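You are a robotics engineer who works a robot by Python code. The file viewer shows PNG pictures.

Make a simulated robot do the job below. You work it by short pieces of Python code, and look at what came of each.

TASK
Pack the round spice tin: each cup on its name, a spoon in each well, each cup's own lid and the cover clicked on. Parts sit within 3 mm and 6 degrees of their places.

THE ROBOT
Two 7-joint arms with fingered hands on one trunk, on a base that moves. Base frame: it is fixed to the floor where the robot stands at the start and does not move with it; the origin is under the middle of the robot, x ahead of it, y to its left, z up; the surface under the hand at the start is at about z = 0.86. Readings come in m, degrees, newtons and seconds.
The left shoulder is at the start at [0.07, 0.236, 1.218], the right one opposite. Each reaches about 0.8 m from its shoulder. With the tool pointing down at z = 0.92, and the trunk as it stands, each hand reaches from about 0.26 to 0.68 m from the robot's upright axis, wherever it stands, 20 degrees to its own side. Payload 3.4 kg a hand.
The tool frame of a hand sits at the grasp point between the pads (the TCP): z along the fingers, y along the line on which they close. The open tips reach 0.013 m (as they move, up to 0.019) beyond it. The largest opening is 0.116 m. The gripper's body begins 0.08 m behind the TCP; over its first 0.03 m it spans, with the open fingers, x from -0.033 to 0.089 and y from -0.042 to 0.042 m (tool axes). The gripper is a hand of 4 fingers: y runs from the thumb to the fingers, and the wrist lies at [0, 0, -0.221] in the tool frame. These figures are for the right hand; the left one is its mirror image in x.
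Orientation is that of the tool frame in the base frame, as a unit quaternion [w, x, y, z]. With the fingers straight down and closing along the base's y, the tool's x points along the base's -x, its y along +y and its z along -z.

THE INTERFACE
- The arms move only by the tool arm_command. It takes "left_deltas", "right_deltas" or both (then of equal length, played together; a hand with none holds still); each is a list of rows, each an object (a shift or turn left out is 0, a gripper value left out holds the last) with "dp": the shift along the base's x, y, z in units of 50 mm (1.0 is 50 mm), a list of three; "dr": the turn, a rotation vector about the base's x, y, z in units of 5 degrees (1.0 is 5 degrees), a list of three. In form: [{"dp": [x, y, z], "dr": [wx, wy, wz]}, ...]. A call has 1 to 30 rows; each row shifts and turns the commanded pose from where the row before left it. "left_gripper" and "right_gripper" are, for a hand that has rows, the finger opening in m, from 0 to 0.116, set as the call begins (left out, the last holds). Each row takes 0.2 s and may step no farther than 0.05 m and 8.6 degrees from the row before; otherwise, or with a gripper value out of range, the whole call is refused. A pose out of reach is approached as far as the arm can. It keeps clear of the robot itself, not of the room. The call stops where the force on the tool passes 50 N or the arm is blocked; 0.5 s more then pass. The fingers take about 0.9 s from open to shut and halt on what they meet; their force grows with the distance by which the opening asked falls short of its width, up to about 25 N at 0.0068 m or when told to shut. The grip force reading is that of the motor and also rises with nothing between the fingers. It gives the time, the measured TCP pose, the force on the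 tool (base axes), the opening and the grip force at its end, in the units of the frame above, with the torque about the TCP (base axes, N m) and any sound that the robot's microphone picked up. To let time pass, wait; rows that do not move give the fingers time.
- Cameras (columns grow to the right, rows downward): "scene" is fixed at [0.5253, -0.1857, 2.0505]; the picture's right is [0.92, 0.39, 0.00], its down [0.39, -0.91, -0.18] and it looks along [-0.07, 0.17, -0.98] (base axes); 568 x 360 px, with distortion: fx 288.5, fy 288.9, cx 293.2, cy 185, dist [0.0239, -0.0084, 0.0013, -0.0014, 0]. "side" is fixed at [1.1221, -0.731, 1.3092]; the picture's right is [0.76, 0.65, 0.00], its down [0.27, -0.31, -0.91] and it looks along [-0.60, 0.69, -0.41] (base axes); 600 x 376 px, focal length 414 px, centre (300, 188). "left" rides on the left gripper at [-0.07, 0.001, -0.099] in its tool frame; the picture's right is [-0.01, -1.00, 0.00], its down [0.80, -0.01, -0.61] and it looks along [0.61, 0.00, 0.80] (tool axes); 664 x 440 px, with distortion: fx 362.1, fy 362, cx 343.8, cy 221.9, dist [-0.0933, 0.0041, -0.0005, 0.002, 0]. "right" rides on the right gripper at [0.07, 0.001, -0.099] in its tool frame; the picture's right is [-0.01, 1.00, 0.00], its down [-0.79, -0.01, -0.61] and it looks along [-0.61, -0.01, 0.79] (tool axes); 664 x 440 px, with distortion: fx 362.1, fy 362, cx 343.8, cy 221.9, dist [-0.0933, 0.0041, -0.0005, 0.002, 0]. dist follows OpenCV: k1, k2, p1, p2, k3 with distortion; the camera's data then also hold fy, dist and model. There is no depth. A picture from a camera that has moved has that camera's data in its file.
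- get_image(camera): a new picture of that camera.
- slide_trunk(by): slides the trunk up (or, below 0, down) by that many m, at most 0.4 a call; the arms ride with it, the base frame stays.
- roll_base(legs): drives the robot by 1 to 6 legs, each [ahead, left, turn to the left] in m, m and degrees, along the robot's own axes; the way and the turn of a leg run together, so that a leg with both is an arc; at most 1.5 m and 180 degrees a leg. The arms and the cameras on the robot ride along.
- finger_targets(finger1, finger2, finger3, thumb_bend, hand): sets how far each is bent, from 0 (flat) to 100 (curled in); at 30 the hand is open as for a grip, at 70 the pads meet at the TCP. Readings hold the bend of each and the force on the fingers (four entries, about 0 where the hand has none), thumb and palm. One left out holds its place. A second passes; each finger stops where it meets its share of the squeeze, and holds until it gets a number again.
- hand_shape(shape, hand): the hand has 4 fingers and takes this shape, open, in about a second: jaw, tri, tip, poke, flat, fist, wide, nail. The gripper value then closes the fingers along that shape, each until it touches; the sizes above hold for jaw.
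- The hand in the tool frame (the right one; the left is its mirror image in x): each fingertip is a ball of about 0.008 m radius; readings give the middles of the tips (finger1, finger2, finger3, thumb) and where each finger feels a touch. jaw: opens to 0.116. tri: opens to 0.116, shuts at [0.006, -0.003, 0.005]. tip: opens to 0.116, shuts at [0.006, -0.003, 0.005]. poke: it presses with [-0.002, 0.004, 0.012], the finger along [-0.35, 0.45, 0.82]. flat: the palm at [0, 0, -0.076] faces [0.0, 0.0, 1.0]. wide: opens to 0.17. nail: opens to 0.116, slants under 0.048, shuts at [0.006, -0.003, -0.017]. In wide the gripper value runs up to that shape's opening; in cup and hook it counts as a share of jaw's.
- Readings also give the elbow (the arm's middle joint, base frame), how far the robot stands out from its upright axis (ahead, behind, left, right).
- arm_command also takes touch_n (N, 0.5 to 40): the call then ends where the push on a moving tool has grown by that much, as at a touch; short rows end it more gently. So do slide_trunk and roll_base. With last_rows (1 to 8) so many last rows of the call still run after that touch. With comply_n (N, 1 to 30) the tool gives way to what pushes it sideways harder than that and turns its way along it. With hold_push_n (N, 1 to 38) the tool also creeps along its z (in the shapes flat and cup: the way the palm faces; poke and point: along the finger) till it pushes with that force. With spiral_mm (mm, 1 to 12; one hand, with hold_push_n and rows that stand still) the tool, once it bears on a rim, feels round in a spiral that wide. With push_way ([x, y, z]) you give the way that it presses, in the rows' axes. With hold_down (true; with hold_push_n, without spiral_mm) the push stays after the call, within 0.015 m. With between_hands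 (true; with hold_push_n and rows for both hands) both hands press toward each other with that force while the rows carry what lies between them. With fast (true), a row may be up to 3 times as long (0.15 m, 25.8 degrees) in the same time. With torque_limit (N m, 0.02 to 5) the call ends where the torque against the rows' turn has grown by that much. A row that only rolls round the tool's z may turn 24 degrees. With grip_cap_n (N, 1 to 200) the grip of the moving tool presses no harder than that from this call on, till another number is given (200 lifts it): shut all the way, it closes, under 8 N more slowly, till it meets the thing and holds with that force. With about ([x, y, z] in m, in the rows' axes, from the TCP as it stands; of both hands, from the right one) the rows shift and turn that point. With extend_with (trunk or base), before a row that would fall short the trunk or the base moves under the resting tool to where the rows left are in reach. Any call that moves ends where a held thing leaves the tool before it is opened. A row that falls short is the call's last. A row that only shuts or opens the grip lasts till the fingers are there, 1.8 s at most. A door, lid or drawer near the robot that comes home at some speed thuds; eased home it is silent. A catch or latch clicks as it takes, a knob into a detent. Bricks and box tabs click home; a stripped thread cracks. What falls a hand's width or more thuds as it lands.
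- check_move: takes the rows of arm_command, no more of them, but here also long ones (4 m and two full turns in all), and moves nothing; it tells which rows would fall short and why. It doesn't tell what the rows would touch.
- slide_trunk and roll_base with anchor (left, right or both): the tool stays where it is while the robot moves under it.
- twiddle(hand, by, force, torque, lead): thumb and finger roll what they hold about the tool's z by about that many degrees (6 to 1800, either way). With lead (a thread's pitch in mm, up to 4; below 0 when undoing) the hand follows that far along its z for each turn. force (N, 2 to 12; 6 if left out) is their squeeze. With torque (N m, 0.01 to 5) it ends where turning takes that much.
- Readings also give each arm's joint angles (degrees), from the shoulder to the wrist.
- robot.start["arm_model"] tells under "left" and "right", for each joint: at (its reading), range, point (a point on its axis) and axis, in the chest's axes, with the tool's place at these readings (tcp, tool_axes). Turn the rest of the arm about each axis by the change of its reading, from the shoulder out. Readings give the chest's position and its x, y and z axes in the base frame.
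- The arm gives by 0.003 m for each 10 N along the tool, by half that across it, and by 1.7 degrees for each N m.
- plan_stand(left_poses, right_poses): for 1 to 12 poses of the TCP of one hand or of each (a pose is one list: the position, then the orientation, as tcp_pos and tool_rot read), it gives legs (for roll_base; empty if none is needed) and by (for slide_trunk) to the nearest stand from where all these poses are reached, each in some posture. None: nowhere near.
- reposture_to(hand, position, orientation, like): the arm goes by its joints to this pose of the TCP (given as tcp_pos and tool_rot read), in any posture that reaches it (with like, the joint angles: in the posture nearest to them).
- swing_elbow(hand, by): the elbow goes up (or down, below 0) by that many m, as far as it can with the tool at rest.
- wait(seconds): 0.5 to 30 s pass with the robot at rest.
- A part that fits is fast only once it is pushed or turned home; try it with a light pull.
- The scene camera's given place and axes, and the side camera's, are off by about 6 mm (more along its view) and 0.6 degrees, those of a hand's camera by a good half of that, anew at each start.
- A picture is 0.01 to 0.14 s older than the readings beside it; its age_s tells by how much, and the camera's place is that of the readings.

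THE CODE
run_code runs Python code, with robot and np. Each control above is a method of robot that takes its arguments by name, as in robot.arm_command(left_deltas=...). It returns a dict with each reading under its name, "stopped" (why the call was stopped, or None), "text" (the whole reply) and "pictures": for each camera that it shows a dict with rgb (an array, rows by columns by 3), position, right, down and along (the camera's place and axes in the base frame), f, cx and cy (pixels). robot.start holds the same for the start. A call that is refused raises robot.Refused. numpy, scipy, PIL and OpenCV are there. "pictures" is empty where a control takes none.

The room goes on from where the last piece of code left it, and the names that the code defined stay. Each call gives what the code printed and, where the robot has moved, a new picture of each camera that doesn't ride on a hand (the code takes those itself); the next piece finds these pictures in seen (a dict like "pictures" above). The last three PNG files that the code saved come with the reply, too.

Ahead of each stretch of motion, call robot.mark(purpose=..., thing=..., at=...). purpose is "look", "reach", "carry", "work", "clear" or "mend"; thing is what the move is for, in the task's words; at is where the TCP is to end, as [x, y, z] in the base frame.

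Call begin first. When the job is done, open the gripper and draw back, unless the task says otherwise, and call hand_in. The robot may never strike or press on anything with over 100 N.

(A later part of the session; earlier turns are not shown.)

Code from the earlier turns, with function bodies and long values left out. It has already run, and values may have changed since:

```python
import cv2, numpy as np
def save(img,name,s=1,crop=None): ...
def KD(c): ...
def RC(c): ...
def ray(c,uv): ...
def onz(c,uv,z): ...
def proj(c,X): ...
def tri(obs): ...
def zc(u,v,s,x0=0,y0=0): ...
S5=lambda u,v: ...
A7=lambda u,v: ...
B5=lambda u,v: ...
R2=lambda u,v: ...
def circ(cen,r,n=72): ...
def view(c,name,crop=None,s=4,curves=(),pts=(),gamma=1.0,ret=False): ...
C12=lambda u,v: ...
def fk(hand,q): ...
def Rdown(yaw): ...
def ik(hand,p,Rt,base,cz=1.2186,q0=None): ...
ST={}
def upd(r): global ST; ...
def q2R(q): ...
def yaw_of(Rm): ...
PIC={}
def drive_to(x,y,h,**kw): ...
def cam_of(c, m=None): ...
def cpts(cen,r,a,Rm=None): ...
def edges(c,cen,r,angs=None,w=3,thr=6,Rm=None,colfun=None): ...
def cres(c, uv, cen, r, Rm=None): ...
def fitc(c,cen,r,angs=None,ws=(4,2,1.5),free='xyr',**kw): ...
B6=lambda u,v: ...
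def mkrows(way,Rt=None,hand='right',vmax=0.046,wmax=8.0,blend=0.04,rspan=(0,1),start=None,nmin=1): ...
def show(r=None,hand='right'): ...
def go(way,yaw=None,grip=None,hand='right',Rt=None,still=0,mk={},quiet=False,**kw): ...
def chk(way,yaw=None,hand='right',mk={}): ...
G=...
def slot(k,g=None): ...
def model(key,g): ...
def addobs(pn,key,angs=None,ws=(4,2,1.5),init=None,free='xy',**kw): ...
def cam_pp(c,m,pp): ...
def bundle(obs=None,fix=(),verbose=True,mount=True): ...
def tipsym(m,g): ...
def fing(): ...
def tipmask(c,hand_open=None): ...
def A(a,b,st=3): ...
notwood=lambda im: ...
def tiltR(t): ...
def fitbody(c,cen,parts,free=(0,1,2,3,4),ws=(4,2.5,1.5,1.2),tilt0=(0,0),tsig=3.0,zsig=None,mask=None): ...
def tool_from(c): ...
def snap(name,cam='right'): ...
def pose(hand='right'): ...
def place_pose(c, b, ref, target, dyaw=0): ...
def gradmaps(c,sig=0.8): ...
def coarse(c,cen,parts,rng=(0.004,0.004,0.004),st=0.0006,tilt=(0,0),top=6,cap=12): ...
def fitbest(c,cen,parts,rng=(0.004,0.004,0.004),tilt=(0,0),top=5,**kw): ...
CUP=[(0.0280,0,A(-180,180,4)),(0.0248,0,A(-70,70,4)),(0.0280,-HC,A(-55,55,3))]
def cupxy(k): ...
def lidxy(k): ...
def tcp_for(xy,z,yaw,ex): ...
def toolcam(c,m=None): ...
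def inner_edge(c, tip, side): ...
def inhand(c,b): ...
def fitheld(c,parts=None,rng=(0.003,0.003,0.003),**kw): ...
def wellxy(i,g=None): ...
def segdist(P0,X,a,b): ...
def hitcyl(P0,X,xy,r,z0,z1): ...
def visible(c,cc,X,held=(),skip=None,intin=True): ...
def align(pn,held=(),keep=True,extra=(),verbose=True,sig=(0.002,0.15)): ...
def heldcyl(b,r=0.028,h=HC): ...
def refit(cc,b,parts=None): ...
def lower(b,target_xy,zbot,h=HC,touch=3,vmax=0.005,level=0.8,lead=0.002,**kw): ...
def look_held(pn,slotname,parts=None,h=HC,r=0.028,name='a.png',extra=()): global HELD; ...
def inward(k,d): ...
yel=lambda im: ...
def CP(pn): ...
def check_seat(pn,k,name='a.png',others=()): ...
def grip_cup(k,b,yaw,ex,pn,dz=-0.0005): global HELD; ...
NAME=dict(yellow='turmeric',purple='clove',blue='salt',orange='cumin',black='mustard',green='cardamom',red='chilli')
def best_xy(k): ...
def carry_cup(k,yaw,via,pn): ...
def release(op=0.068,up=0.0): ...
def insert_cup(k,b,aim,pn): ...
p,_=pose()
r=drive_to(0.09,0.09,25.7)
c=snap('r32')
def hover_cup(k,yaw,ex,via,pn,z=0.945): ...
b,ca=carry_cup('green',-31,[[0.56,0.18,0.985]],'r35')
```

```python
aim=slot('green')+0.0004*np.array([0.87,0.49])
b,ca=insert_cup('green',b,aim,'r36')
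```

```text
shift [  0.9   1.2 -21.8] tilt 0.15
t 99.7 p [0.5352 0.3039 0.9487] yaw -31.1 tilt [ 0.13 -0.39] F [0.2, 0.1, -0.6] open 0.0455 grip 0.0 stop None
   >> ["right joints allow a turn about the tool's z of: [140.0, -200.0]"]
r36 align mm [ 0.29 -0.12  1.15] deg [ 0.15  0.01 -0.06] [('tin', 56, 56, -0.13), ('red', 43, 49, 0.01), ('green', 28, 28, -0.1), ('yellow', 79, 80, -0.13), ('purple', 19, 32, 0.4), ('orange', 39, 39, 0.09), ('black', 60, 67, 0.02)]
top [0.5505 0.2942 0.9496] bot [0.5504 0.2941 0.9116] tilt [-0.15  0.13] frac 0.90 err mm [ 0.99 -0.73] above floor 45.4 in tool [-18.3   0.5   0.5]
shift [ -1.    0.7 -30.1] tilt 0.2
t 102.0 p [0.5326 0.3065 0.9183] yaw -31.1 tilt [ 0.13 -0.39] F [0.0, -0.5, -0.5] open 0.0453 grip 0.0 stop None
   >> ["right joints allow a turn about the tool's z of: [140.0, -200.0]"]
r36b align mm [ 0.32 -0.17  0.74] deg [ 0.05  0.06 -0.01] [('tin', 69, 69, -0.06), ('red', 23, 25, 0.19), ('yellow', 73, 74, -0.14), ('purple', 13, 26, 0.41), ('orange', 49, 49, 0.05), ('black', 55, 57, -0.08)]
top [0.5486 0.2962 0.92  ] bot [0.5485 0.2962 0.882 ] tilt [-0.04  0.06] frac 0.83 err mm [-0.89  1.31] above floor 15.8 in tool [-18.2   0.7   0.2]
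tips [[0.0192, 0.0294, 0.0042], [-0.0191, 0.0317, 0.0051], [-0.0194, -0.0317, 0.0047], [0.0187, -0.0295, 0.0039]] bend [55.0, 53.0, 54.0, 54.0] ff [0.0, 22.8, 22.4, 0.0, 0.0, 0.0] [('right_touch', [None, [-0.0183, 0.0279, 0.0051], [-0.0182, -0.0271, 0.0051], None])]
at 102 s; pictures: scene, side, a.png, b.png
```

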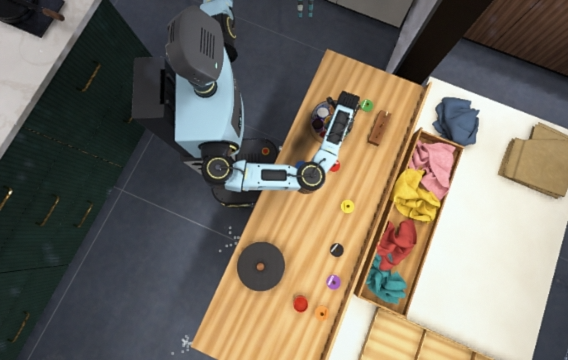

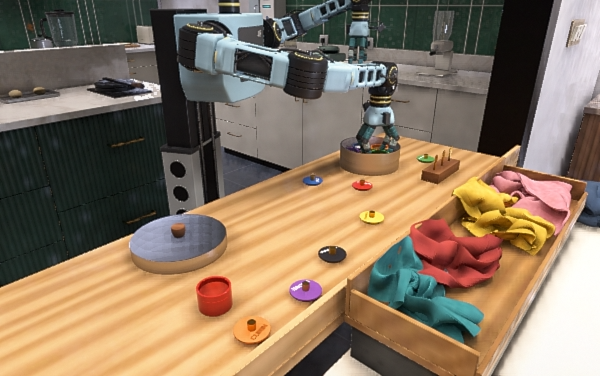

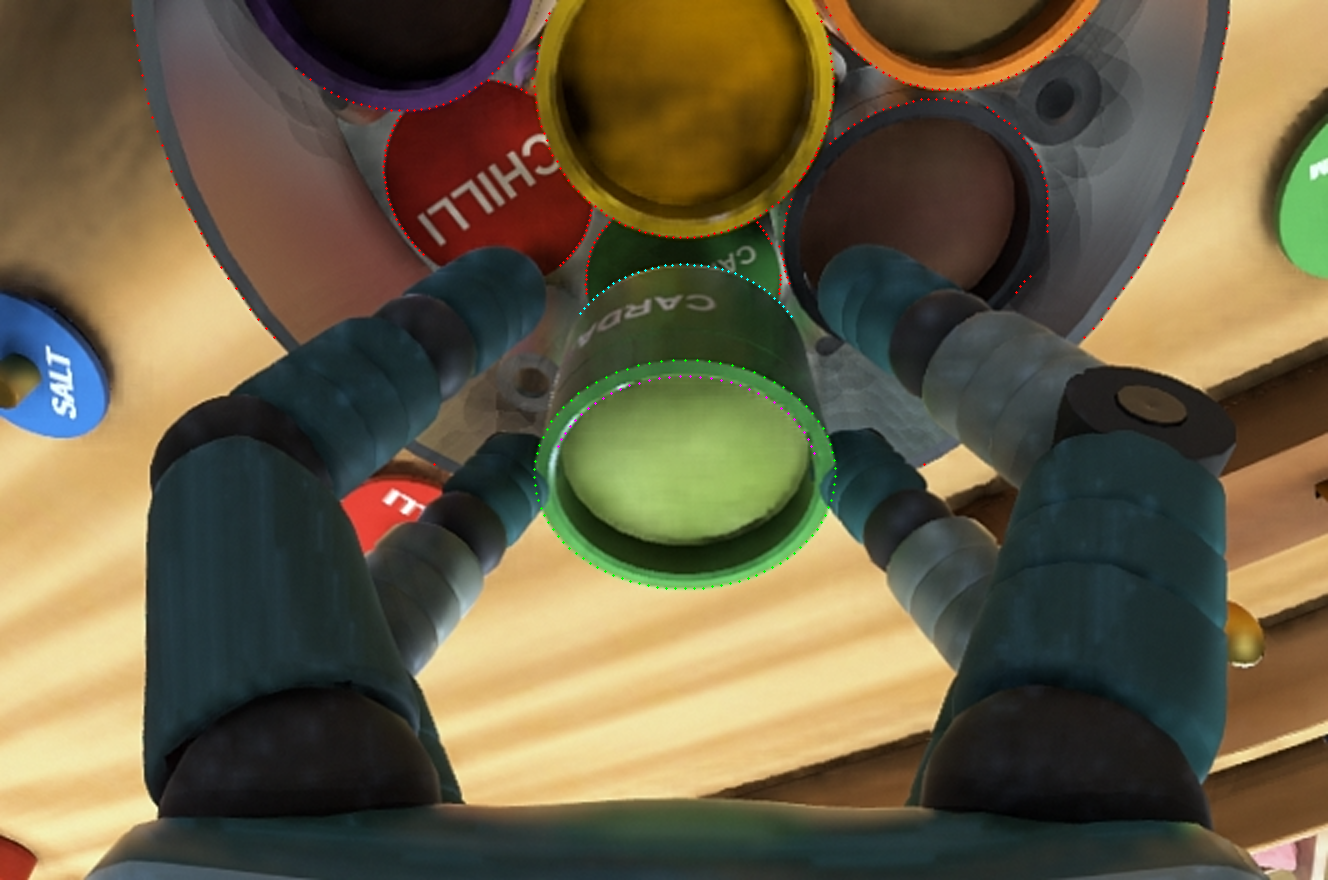

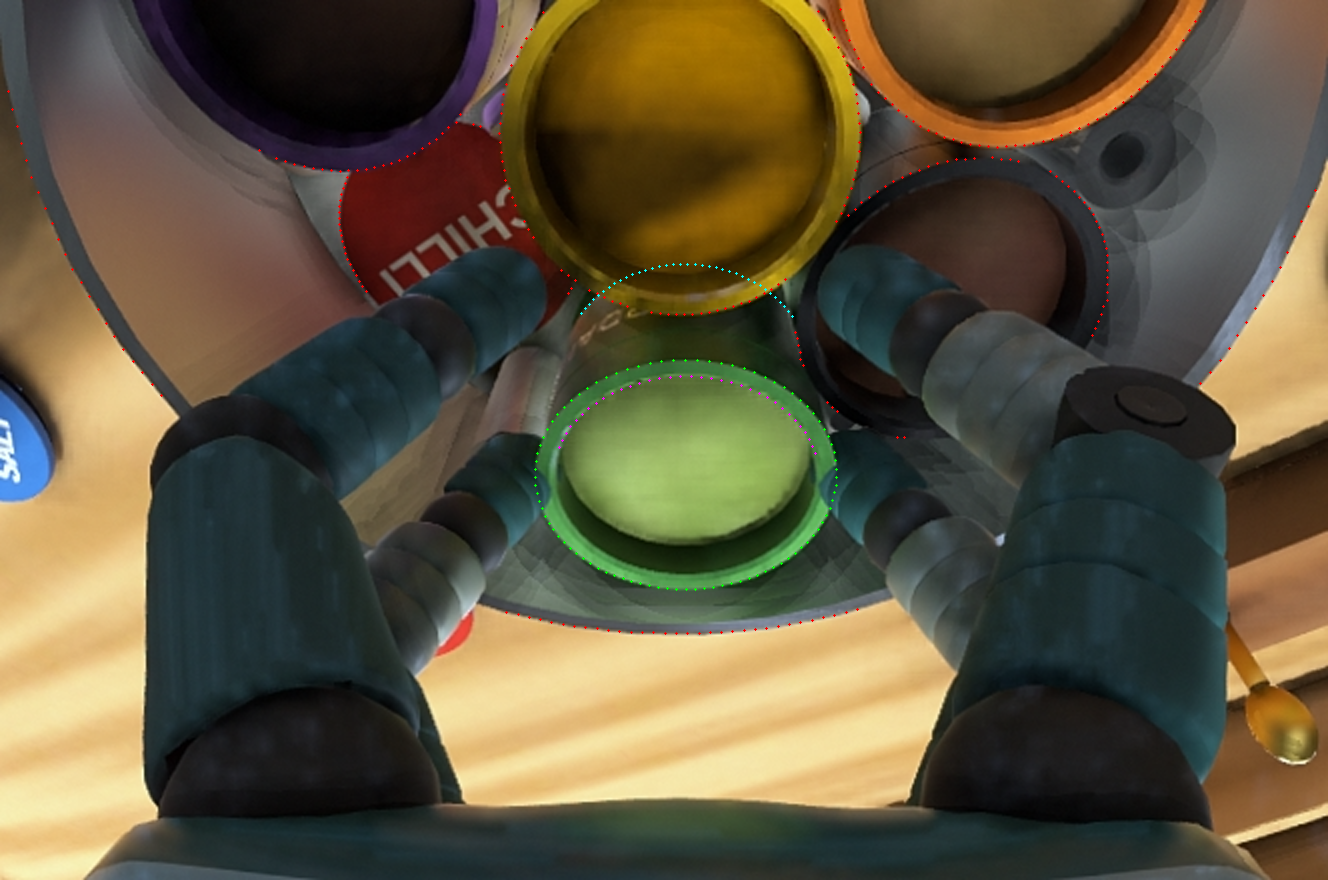

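```python
robot.mark(purpose='clear',thing='the cardamom cup',at=(pose()[0]+[0,0,0.055]).tolist())
release(0.070,0.0)
ca=check_seat('r37','green',name='d.png',others=('yellow','purple','black'))
assert abs(G['sx_green']-slot('green')[0])<0.003 and abs(G['sy_green']-slot('green')[1])<0.003
```

```text
t 104.7 p [0.5326 0.3066 0.9184] yaw -31.1 tilt [ 0.13 -0.39] F [1.3, 0.3, 0.4] open 0.0676 grip 0.0 stop None
r37 align mm [ 0.47 -0.2   0.8 ] deg [ 0.09  0.14 -0.04] [('tin', 73, 73, -0.22), ('red', 39, 40, 0.07), ('yellow', 88, 90, -0.18), ('purple', 15, 27, 0.52), ('orange', 49, 50, -0.02), ('black', 66, 74, -0.03), ('green', 62, 115, 0.12)]
green top [0.5495 0.2944 0.9059] off mm [ 0.5 -0.3] h 39.7 tilt [0.  0.1] [(118, 120, 0.0), (17, 35, 0.55)]
yellow top [0.4997 0.325  0.906 ] off mm [0.2 1. ] h 39.8 tilt [0.4 0.7] [(90, 120, -0.0), (20, 35, -0.4)]
purple top [0.4491 0.2937 0.9067] off mm [-0.2 -2. ] h 40.5 tilt [ 0.6 -0.5] [(52, 120, -0.01), (10, 35, -0.0)]
black top [0.5488 0.3523 0.9058] off mm [-0.9  0. ] h 39.6 tilt [ 0.3 -0.7] [(68, 120, -0.04), (32, 35, 0.17)]
at 105 s; pictures: scene, side, d.png
```

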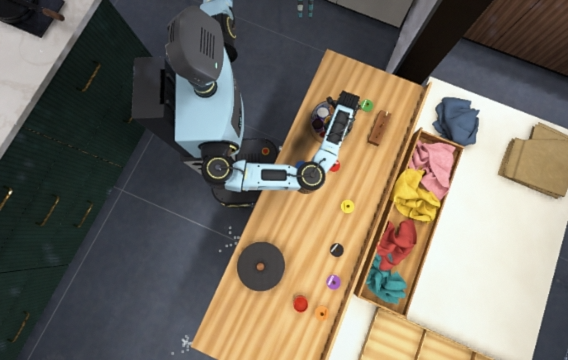

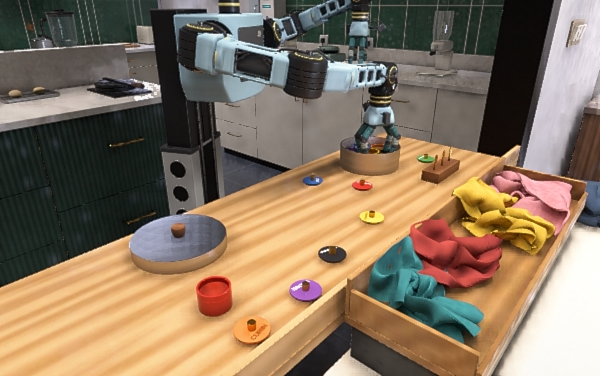

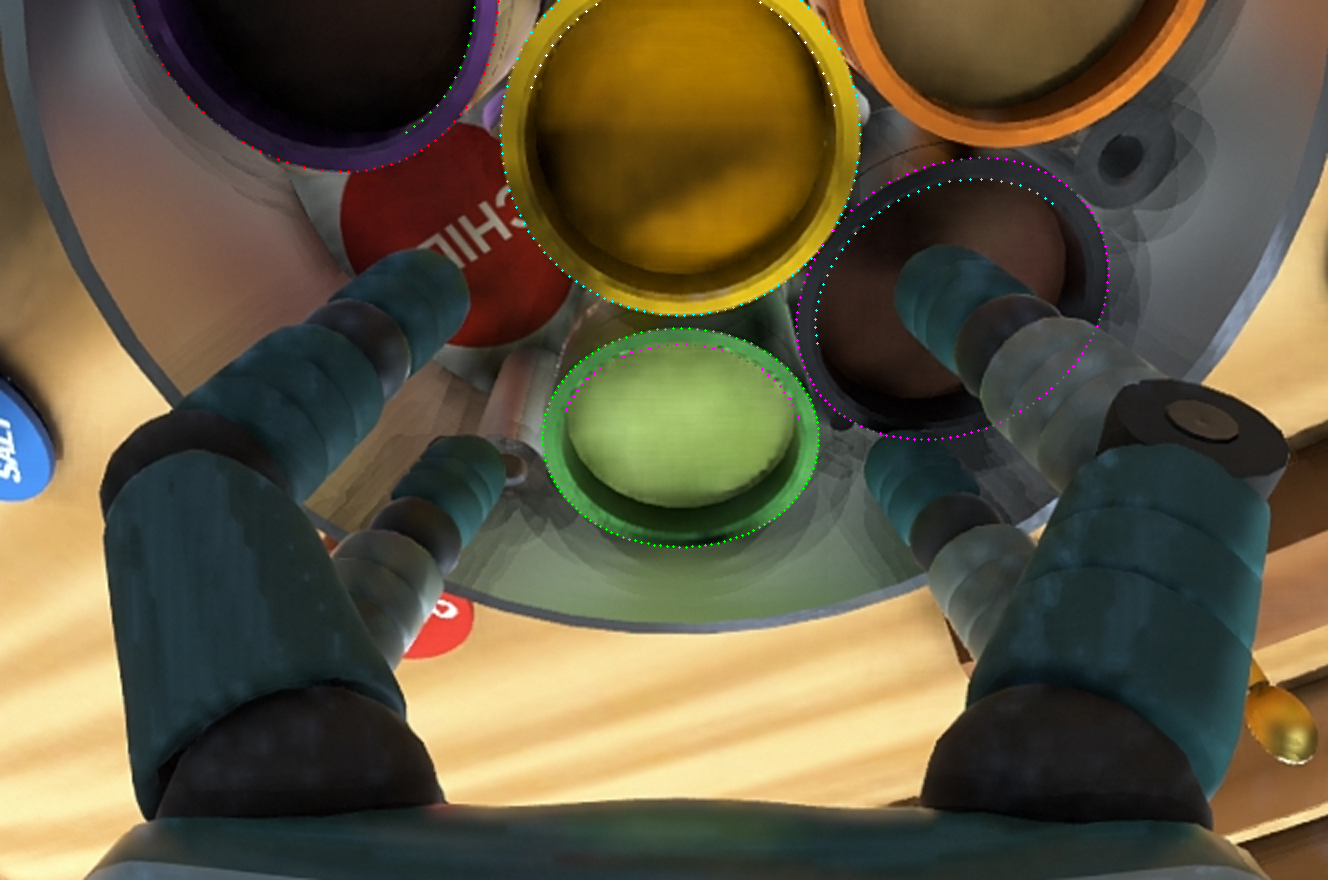

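```python
G['sx_purple'],G['sy_purple']=0.4492,0.2938
b=hover_cup('red',-55,-0.019,[[0.63,-0.25,0.975]],'r38')
b=grip_cup('red',b,-55,-0.019,'r39',dz=0.0)
assert b['frac']>0.6 and min(ST['right_finger forces'][1:3])>1.5
b,ca=carry_cup('red',-91,[[0.53,0.15,0.985]],'r40'); aim=best_xy('red')
```

```text
t 109.7 p [ 0.6492 -0.3865  0.9446] yaw -55.3 tilt [0. 0.] F [-0.8, 0.7, -0.4] open 0.068 grip 0.0 stop None
   >> ["right joints allow a turn about the tool's z of: [200.0, -130.0]"]
[74.6, 101.4, -87.8, 75.2, 96.4, -78.2, -36.0]
[ 0.6598 -0.4038  0.9008] [-0.2 -0.3] [(90, 90, -0.01), (23, 35, 0.21), (37, 37, 0.01)] 0.93
t 110.8 p [ 0.6502 -0.3887  0.899 ] yaw -55.3 tilt [-0.1   0.05] F [-0.1, 0.1, 0.9] open 0.0732 grip 0.0 stop None
   >> ["right joints allow a turn about the tool's z of: [210.0, -130.0]"]
in tool [-18.5   0.8  -0.1] 0.93
t 112.6 p [ 0.6509 -0.3855  0.8991] yaw -55.3 tilt [0. 0.] F [-0.8, -1.4, -0.6] open 0.0455 grip 0.1 stop None
tips [[0.0197, 0.03, 0.0037], [-0.0196, 0.0342, 0.0063], [-0.0195, -0.0343, 0.0046], [0.018, -0.0289, 0.0045]] bend [55.0, 52.0, 52.0, 55.0] ff [0.1, 4.9, 4.9, 0.0, 0.0, 0.0] [('right_touch', [None, [-0.0176, 0.028, 0.0048], [-0.0187, -0.0282, 0.0053], None])]
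held [-18.7   0.4  -0.3] [-0.1 -0.1] 0.92
t 117.8 p [0.5008 0.288  0.9692] yaw -90.9 tilt [-0.08  0.08] F [1.0, -0.2, -0.6] open 0.0449 grip 0.0 stop None
   >> ["right joints allow a turn about the tool's z of: [70.0, -270.0]"]
tips [[0.0197, 0.03, 0.0037], [-0.0191, 0.0324, 0.0044], [-0.0184, -0.0321, 0.0054], [0.018, -0.0289, 0.0045]] bend [55.0, 53.0, 53.0, 55.0] ff [0.0, 18.1, 18.1, 0.0, 0.0, 0.1] [('right_touch', [None, [-0.0174, 0.0277, 0.0056], [-0.0193, -0.0266, 0.005], None])]
r40 align mm [ 0.73 -1.37  1.38] deg [ 0.05  0.16 -0.15] [('tin', 56, 56, -0.03), ('red', 33, 35, -0.19), ('yellow', 83, 84, -0.08), ('purple', 54, 78, -0.37), ('blue', 46, 47, -0.21), ('black', 39, 44, -0.15), ('green', 78, 79, -0.03)]
top [0.5001 0.2682 0.9722] bot [0.4999 0.2686 0.9342] tilt [0.52 0.23] frac 0.81 err mm [1.03 2.18] above floor 68.0 in tool [-18.4   0.6  -0.7]
aim off [ 0.3 -0.3] clearance 1.1
at 118 s; pictures: scene, side, b.png, c.png, a.png
```

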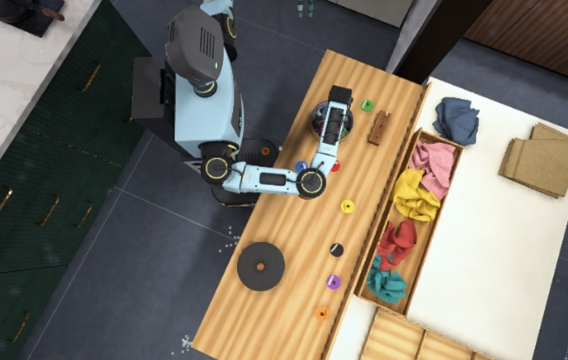

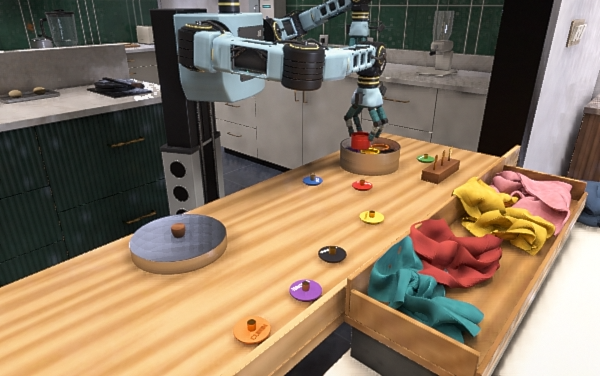

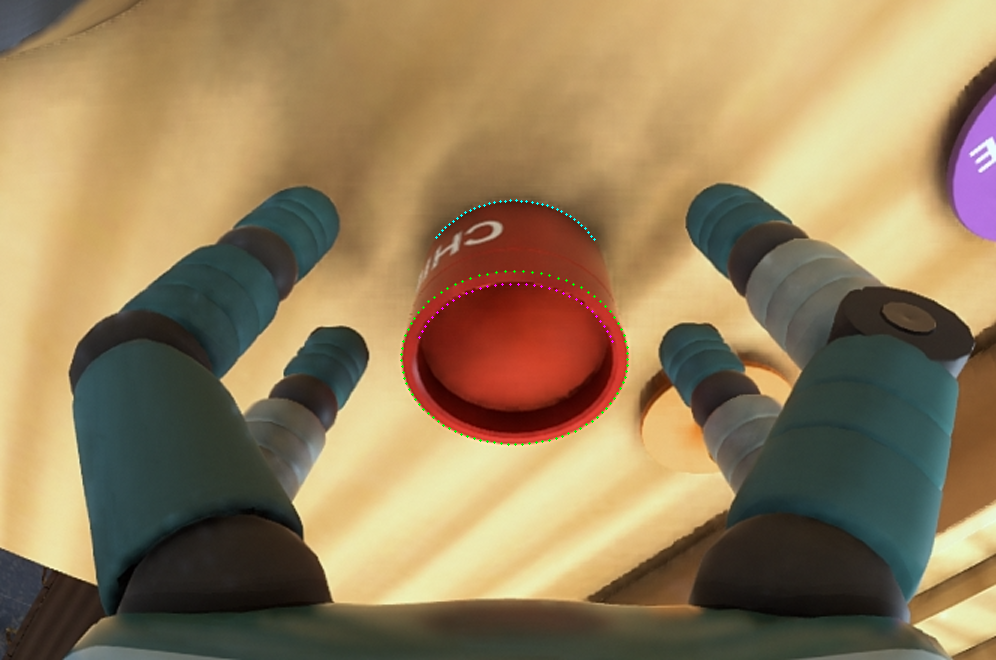

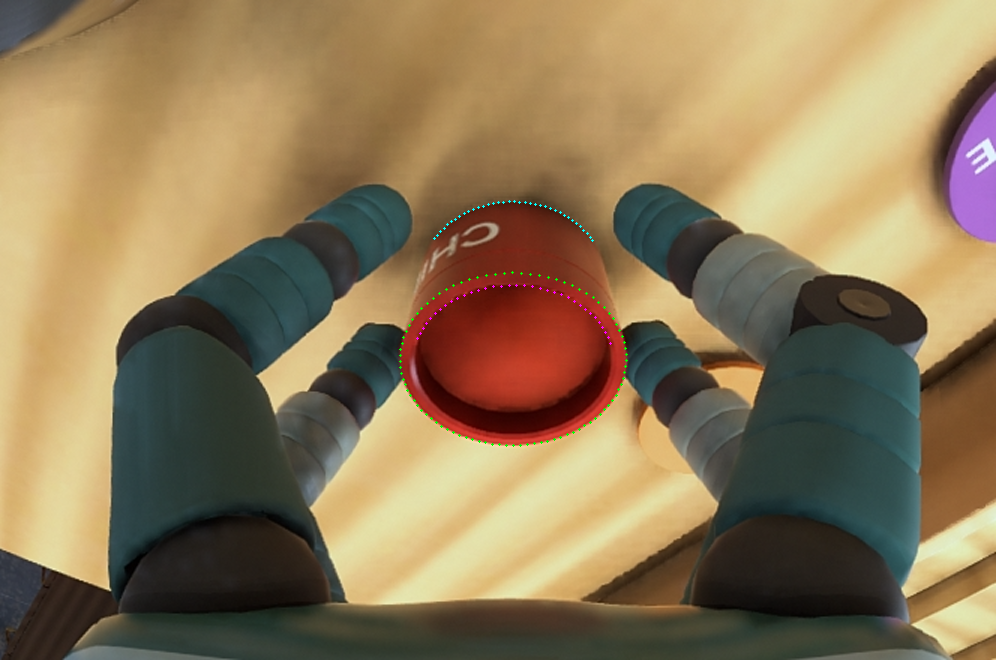

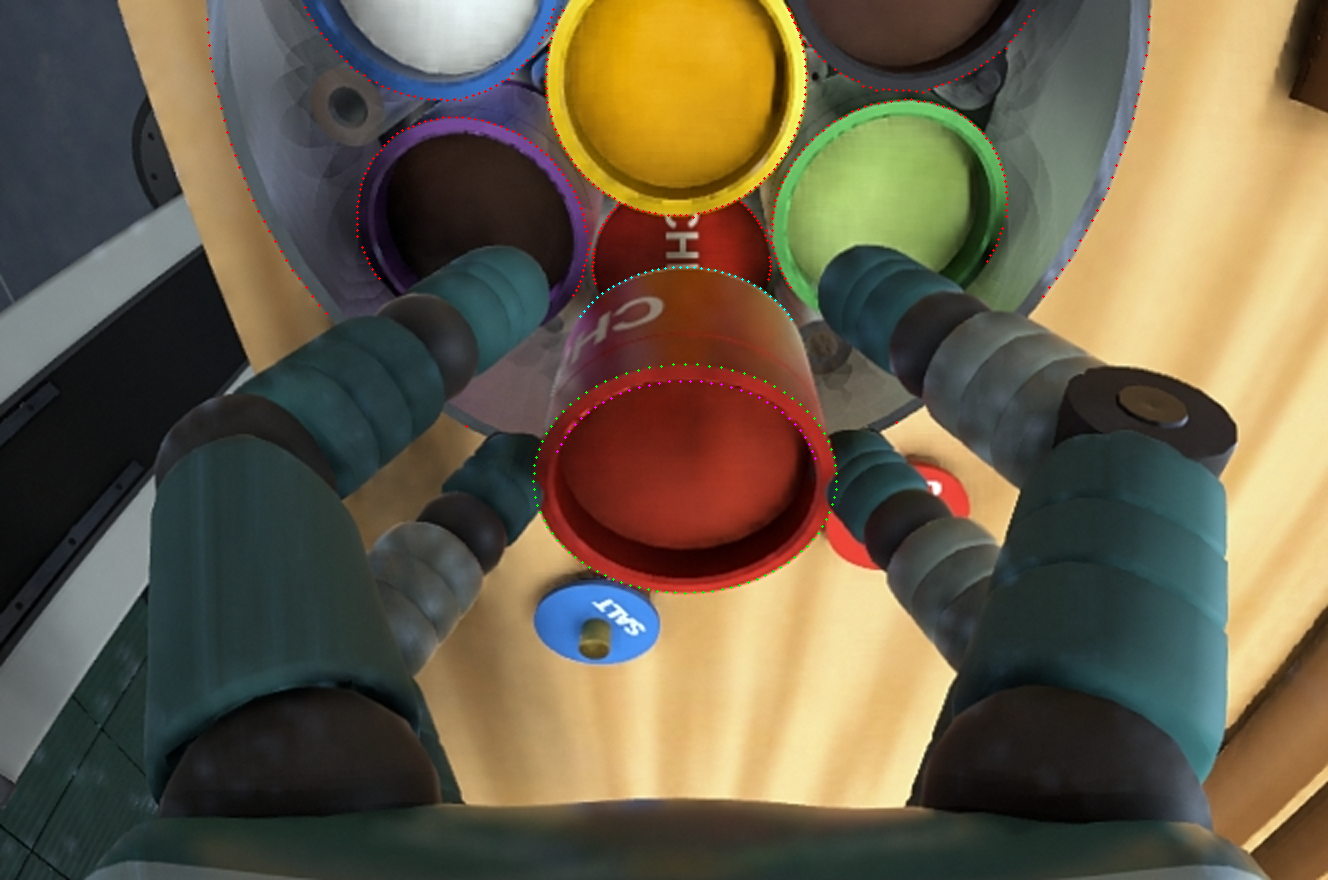

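```python
def refit_seated(pn,ca,ks,held=(),update=True):
    c=PIC[pn]
    for kk in ks:
        cen,_=model(('seated',kk),G); a=A(0,360,3); ok=visible(c,ca,cpts(cen,0.028,a),held,skip=kk)
        x,uv,q=fitc(ca,cen,0.028,a[ok],ws=(2,1.5,1.2),free='xy'); print(kk,'off mm',((x[:2]-slot(kk))*1e3).round(1),q,int(ok.sum()))
        if update and q[0]>45: G['sx_'+kk],G['sy_'+kk]=x[:2]
refit_seated('r40',ca,['purple','green','yellow'],heldcyl(b)); aim=best_xy('red')
b,ca=insert_cup('red',b,aim,'r41')
```

```text
purple off mm [-0.2 -2.3] (77, 0.17) 80
green off mm [ 0.5 -0.2] (78, 0.16) 80
yellow off mm [0.  1.1] (83, 0.15) 120
aim off [ 0.3 -0.4] clearance 1.1
shift [ -0.7  -2.6 -23.3] tilt 0.57
t 119.7 p [0.5009 0.2865 0.9482] yaw -90.9 tilt [-0.08  0.08] F [0.4, 0.0, -0.6] open 0.0449 grip 0.0 stop None
   >> ["right joints allow a turn about the tool's z of: [70.0, -270.0]"]
r41 align mm [-0.09 -1.19  0.87] deg [ 0.03  0.11 -0.2 ] [('tin', 52, 54, 0.02), ('red', 26, 26, -0.28), ('yellow', 84, 84, -0.06), ('purple', 67, 69, -0.18), ('blue', 42, 48, -0.06), ('black', 33, 37, -0.29), ('green', 77, 78, -0.07)]
top [0.4996 0.2659 0.95  ] bot [0.4994 0.2662 0.912 ] tilt [0.42 0.3 ] frac 0.86 err mm [0.2  0.16] above floor 45.8 in tool [-18.4   0.5  -0.7]
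shift [ -0.2  -0.2 -29.2] tilt 0.52
t 121.5 p [0.5006 0.2852 0.9183] yaw -90.9 tilt [-0.08  0.08] F [-0.2, 0.2, 0.6] open 0.0449 grip 0.0 stop None
   >> ["right joints allow a turn about the tool's z of: [70.0, -270.0]"]
r41b align mm [ 0.17 -1.18  0.29] deg [ 0.08  0.15 -0.16] [('tin', 62, 64, 0.0), ('red', 7, 7, -0.32), ('yellow', 82, 83, -0.02), ('purple', 52, 56, -0.21), ('blue', 48, 51, -0.22), ('black', 34, 40, -0.25), ('green', 59, 62, -0.11)]
top [0.4996 0.2658 0.921 ] bot [0.4994 0.2661 0.883 ] tilt [0.39 0.35] frac 0.74 err mm [0.18 0.09] above floor 16.8 in tool [-18.3   0.5  -0.9]
tips [[0.0197, 0.03, 0.0037], [-0.0191, 0.0324, 0.0044], [-0.0184, -0.0321, 0.0054], [0.018, -0.0289, 0.0045]] bend [55.0, 53.0, 53.0, 55.0] ff [0.0, 21.6, 22.4, 0.0, 0.1, 0.0] [('right_touch', [None, [-0.0178, 0.0279, 0.0058], [-0.0188, -0.0282, 0.0058], None])]
at 121 s; pictures: scene, side, a.png, b.png
```

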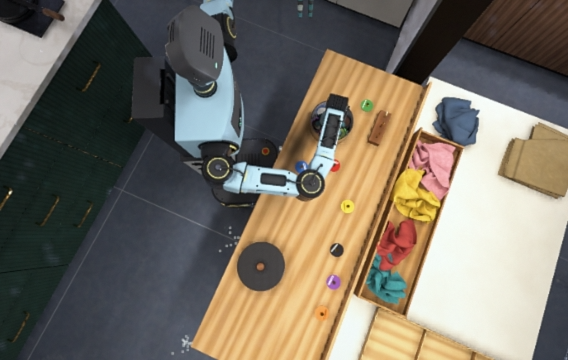

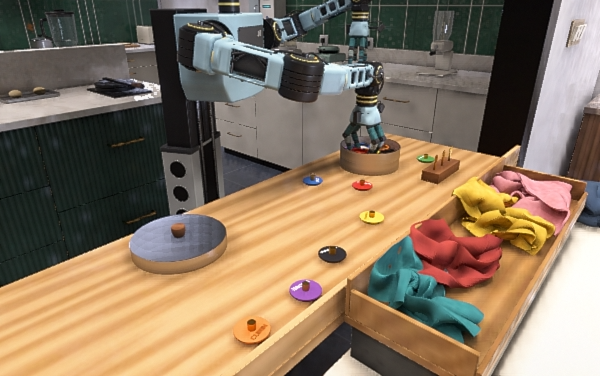

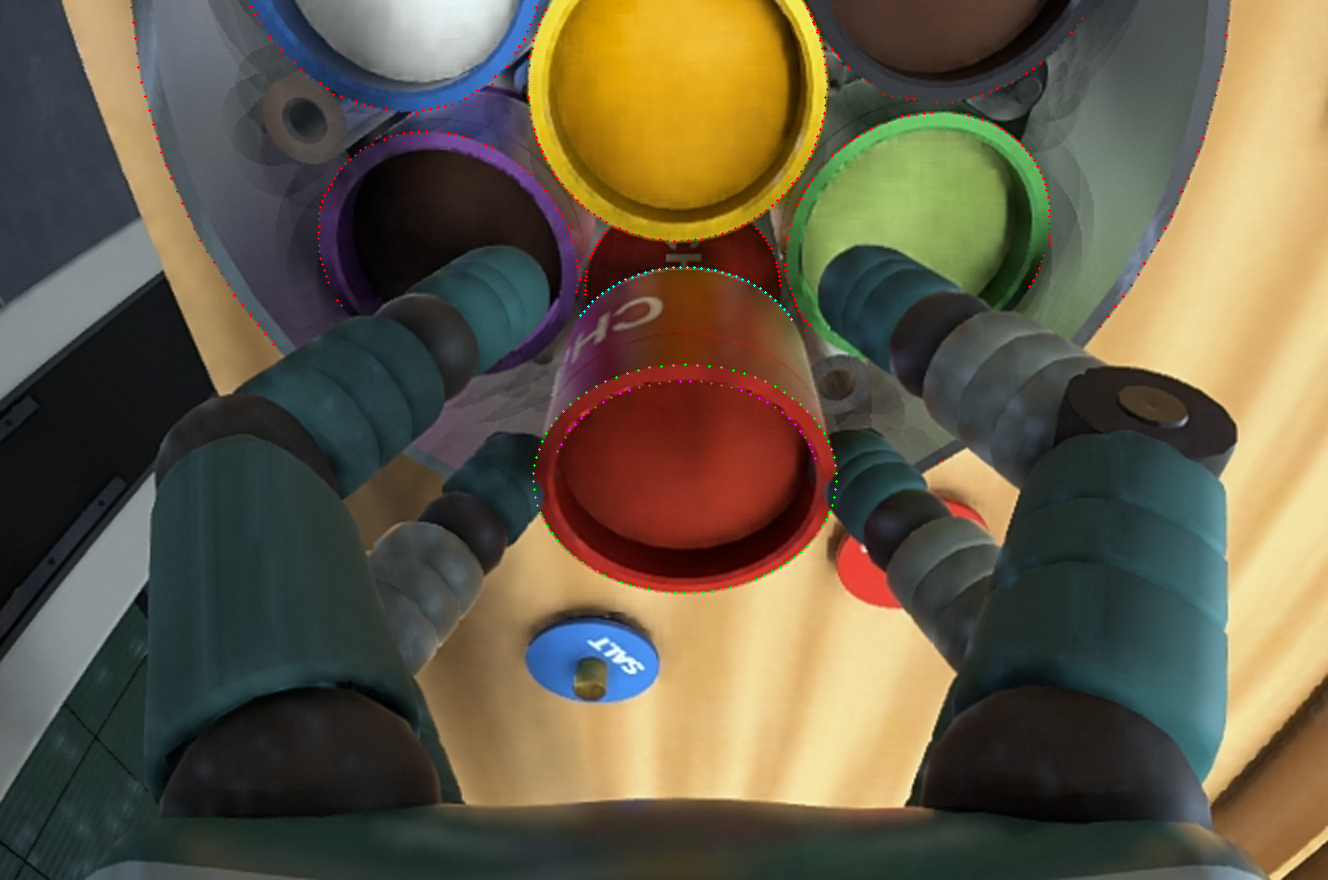

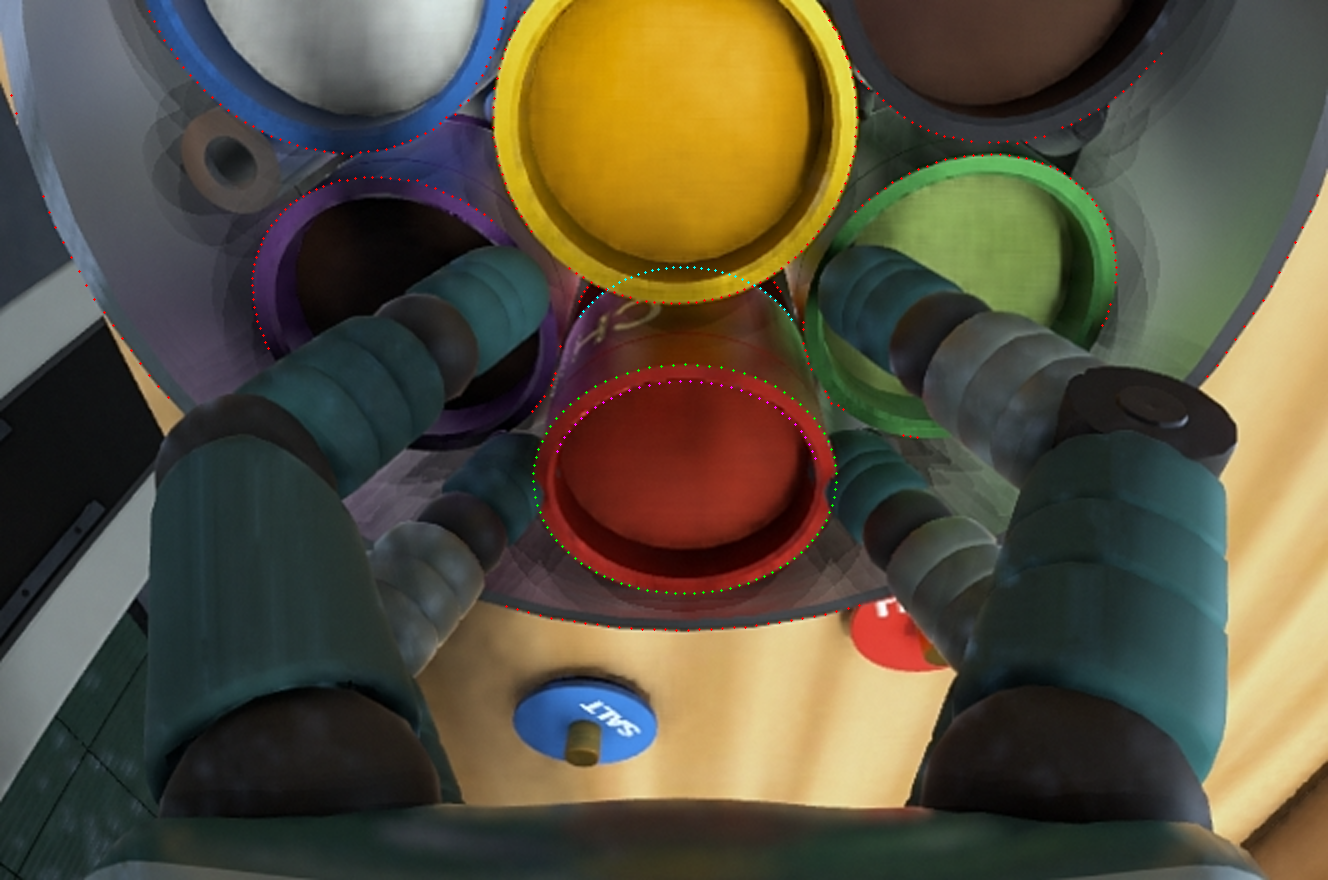

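```python
robot.mark(purpose='clear',thing='the chilli cup',at=(pose()[0]+[0,0,0.055]).tolist())
release(0.070,0.0)
ca=check_seat('r42','red',name='a.png',others=('purple','green'))
ca32,E=align('r32')
view(ca32,'b.png',(295,190,495,365),7)
view(CP('r29'),'c.png',(205,255,400,400),7)
```

```text
t 124.2 p [0.5006 0.2851 0.9185] yaw -90.9 tilt [-0.08  0.08] F [-0.3, -0.1, -0.5] open 0.0685 grip 0.0 stop None
r42 align mm [ 0.17 -1.19  0.26] deg [ 0.05  0.13 -0.16] [('tin', 63, 66, 0.0), ('yellow', 88, 88, -0.02), ('purple', 76, 78, -0.16), ('blue', 50, 51, -0.21), ('black', 32, 36, -0.27), ('green', 81, 81, -0.12), ('red', 34, 86, -0.0)]
red top [0.4998 0.2665 0.9061] off mm [0.9 0.1] h 39.9 tilt [-0.1  0.1] [(118, 120, -0.0), (15, 35, 0.5)]
purple top [0.4491 0.2935 0.9059] off mm [-0.2 -2.3] h 39.7 tilt [0.  0.3] [(78, 120, -0.07), (27, 35, 0.38)]
green top [0.5495 0.2945 0.906 ] off mm [ 0.4 -0.2] h 39.8 tilt [ 0.1 -0. ] [(82, 120, -0.03), (27, 35, 0.34)]
r32 align mm [0.16 1.1  0.18] deg [ 0.08 -0.05 -0.09] [('tin', 42, 57, -0.01), ('yellow', 40, 40, 0.03), ('orange', 60, 61, -0.04), ('black', 71, 74, -0.14), ('green', 21, 38, -0.43)]
at 124 s; pictures: scene, side, a.png, b.png, c.png
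```

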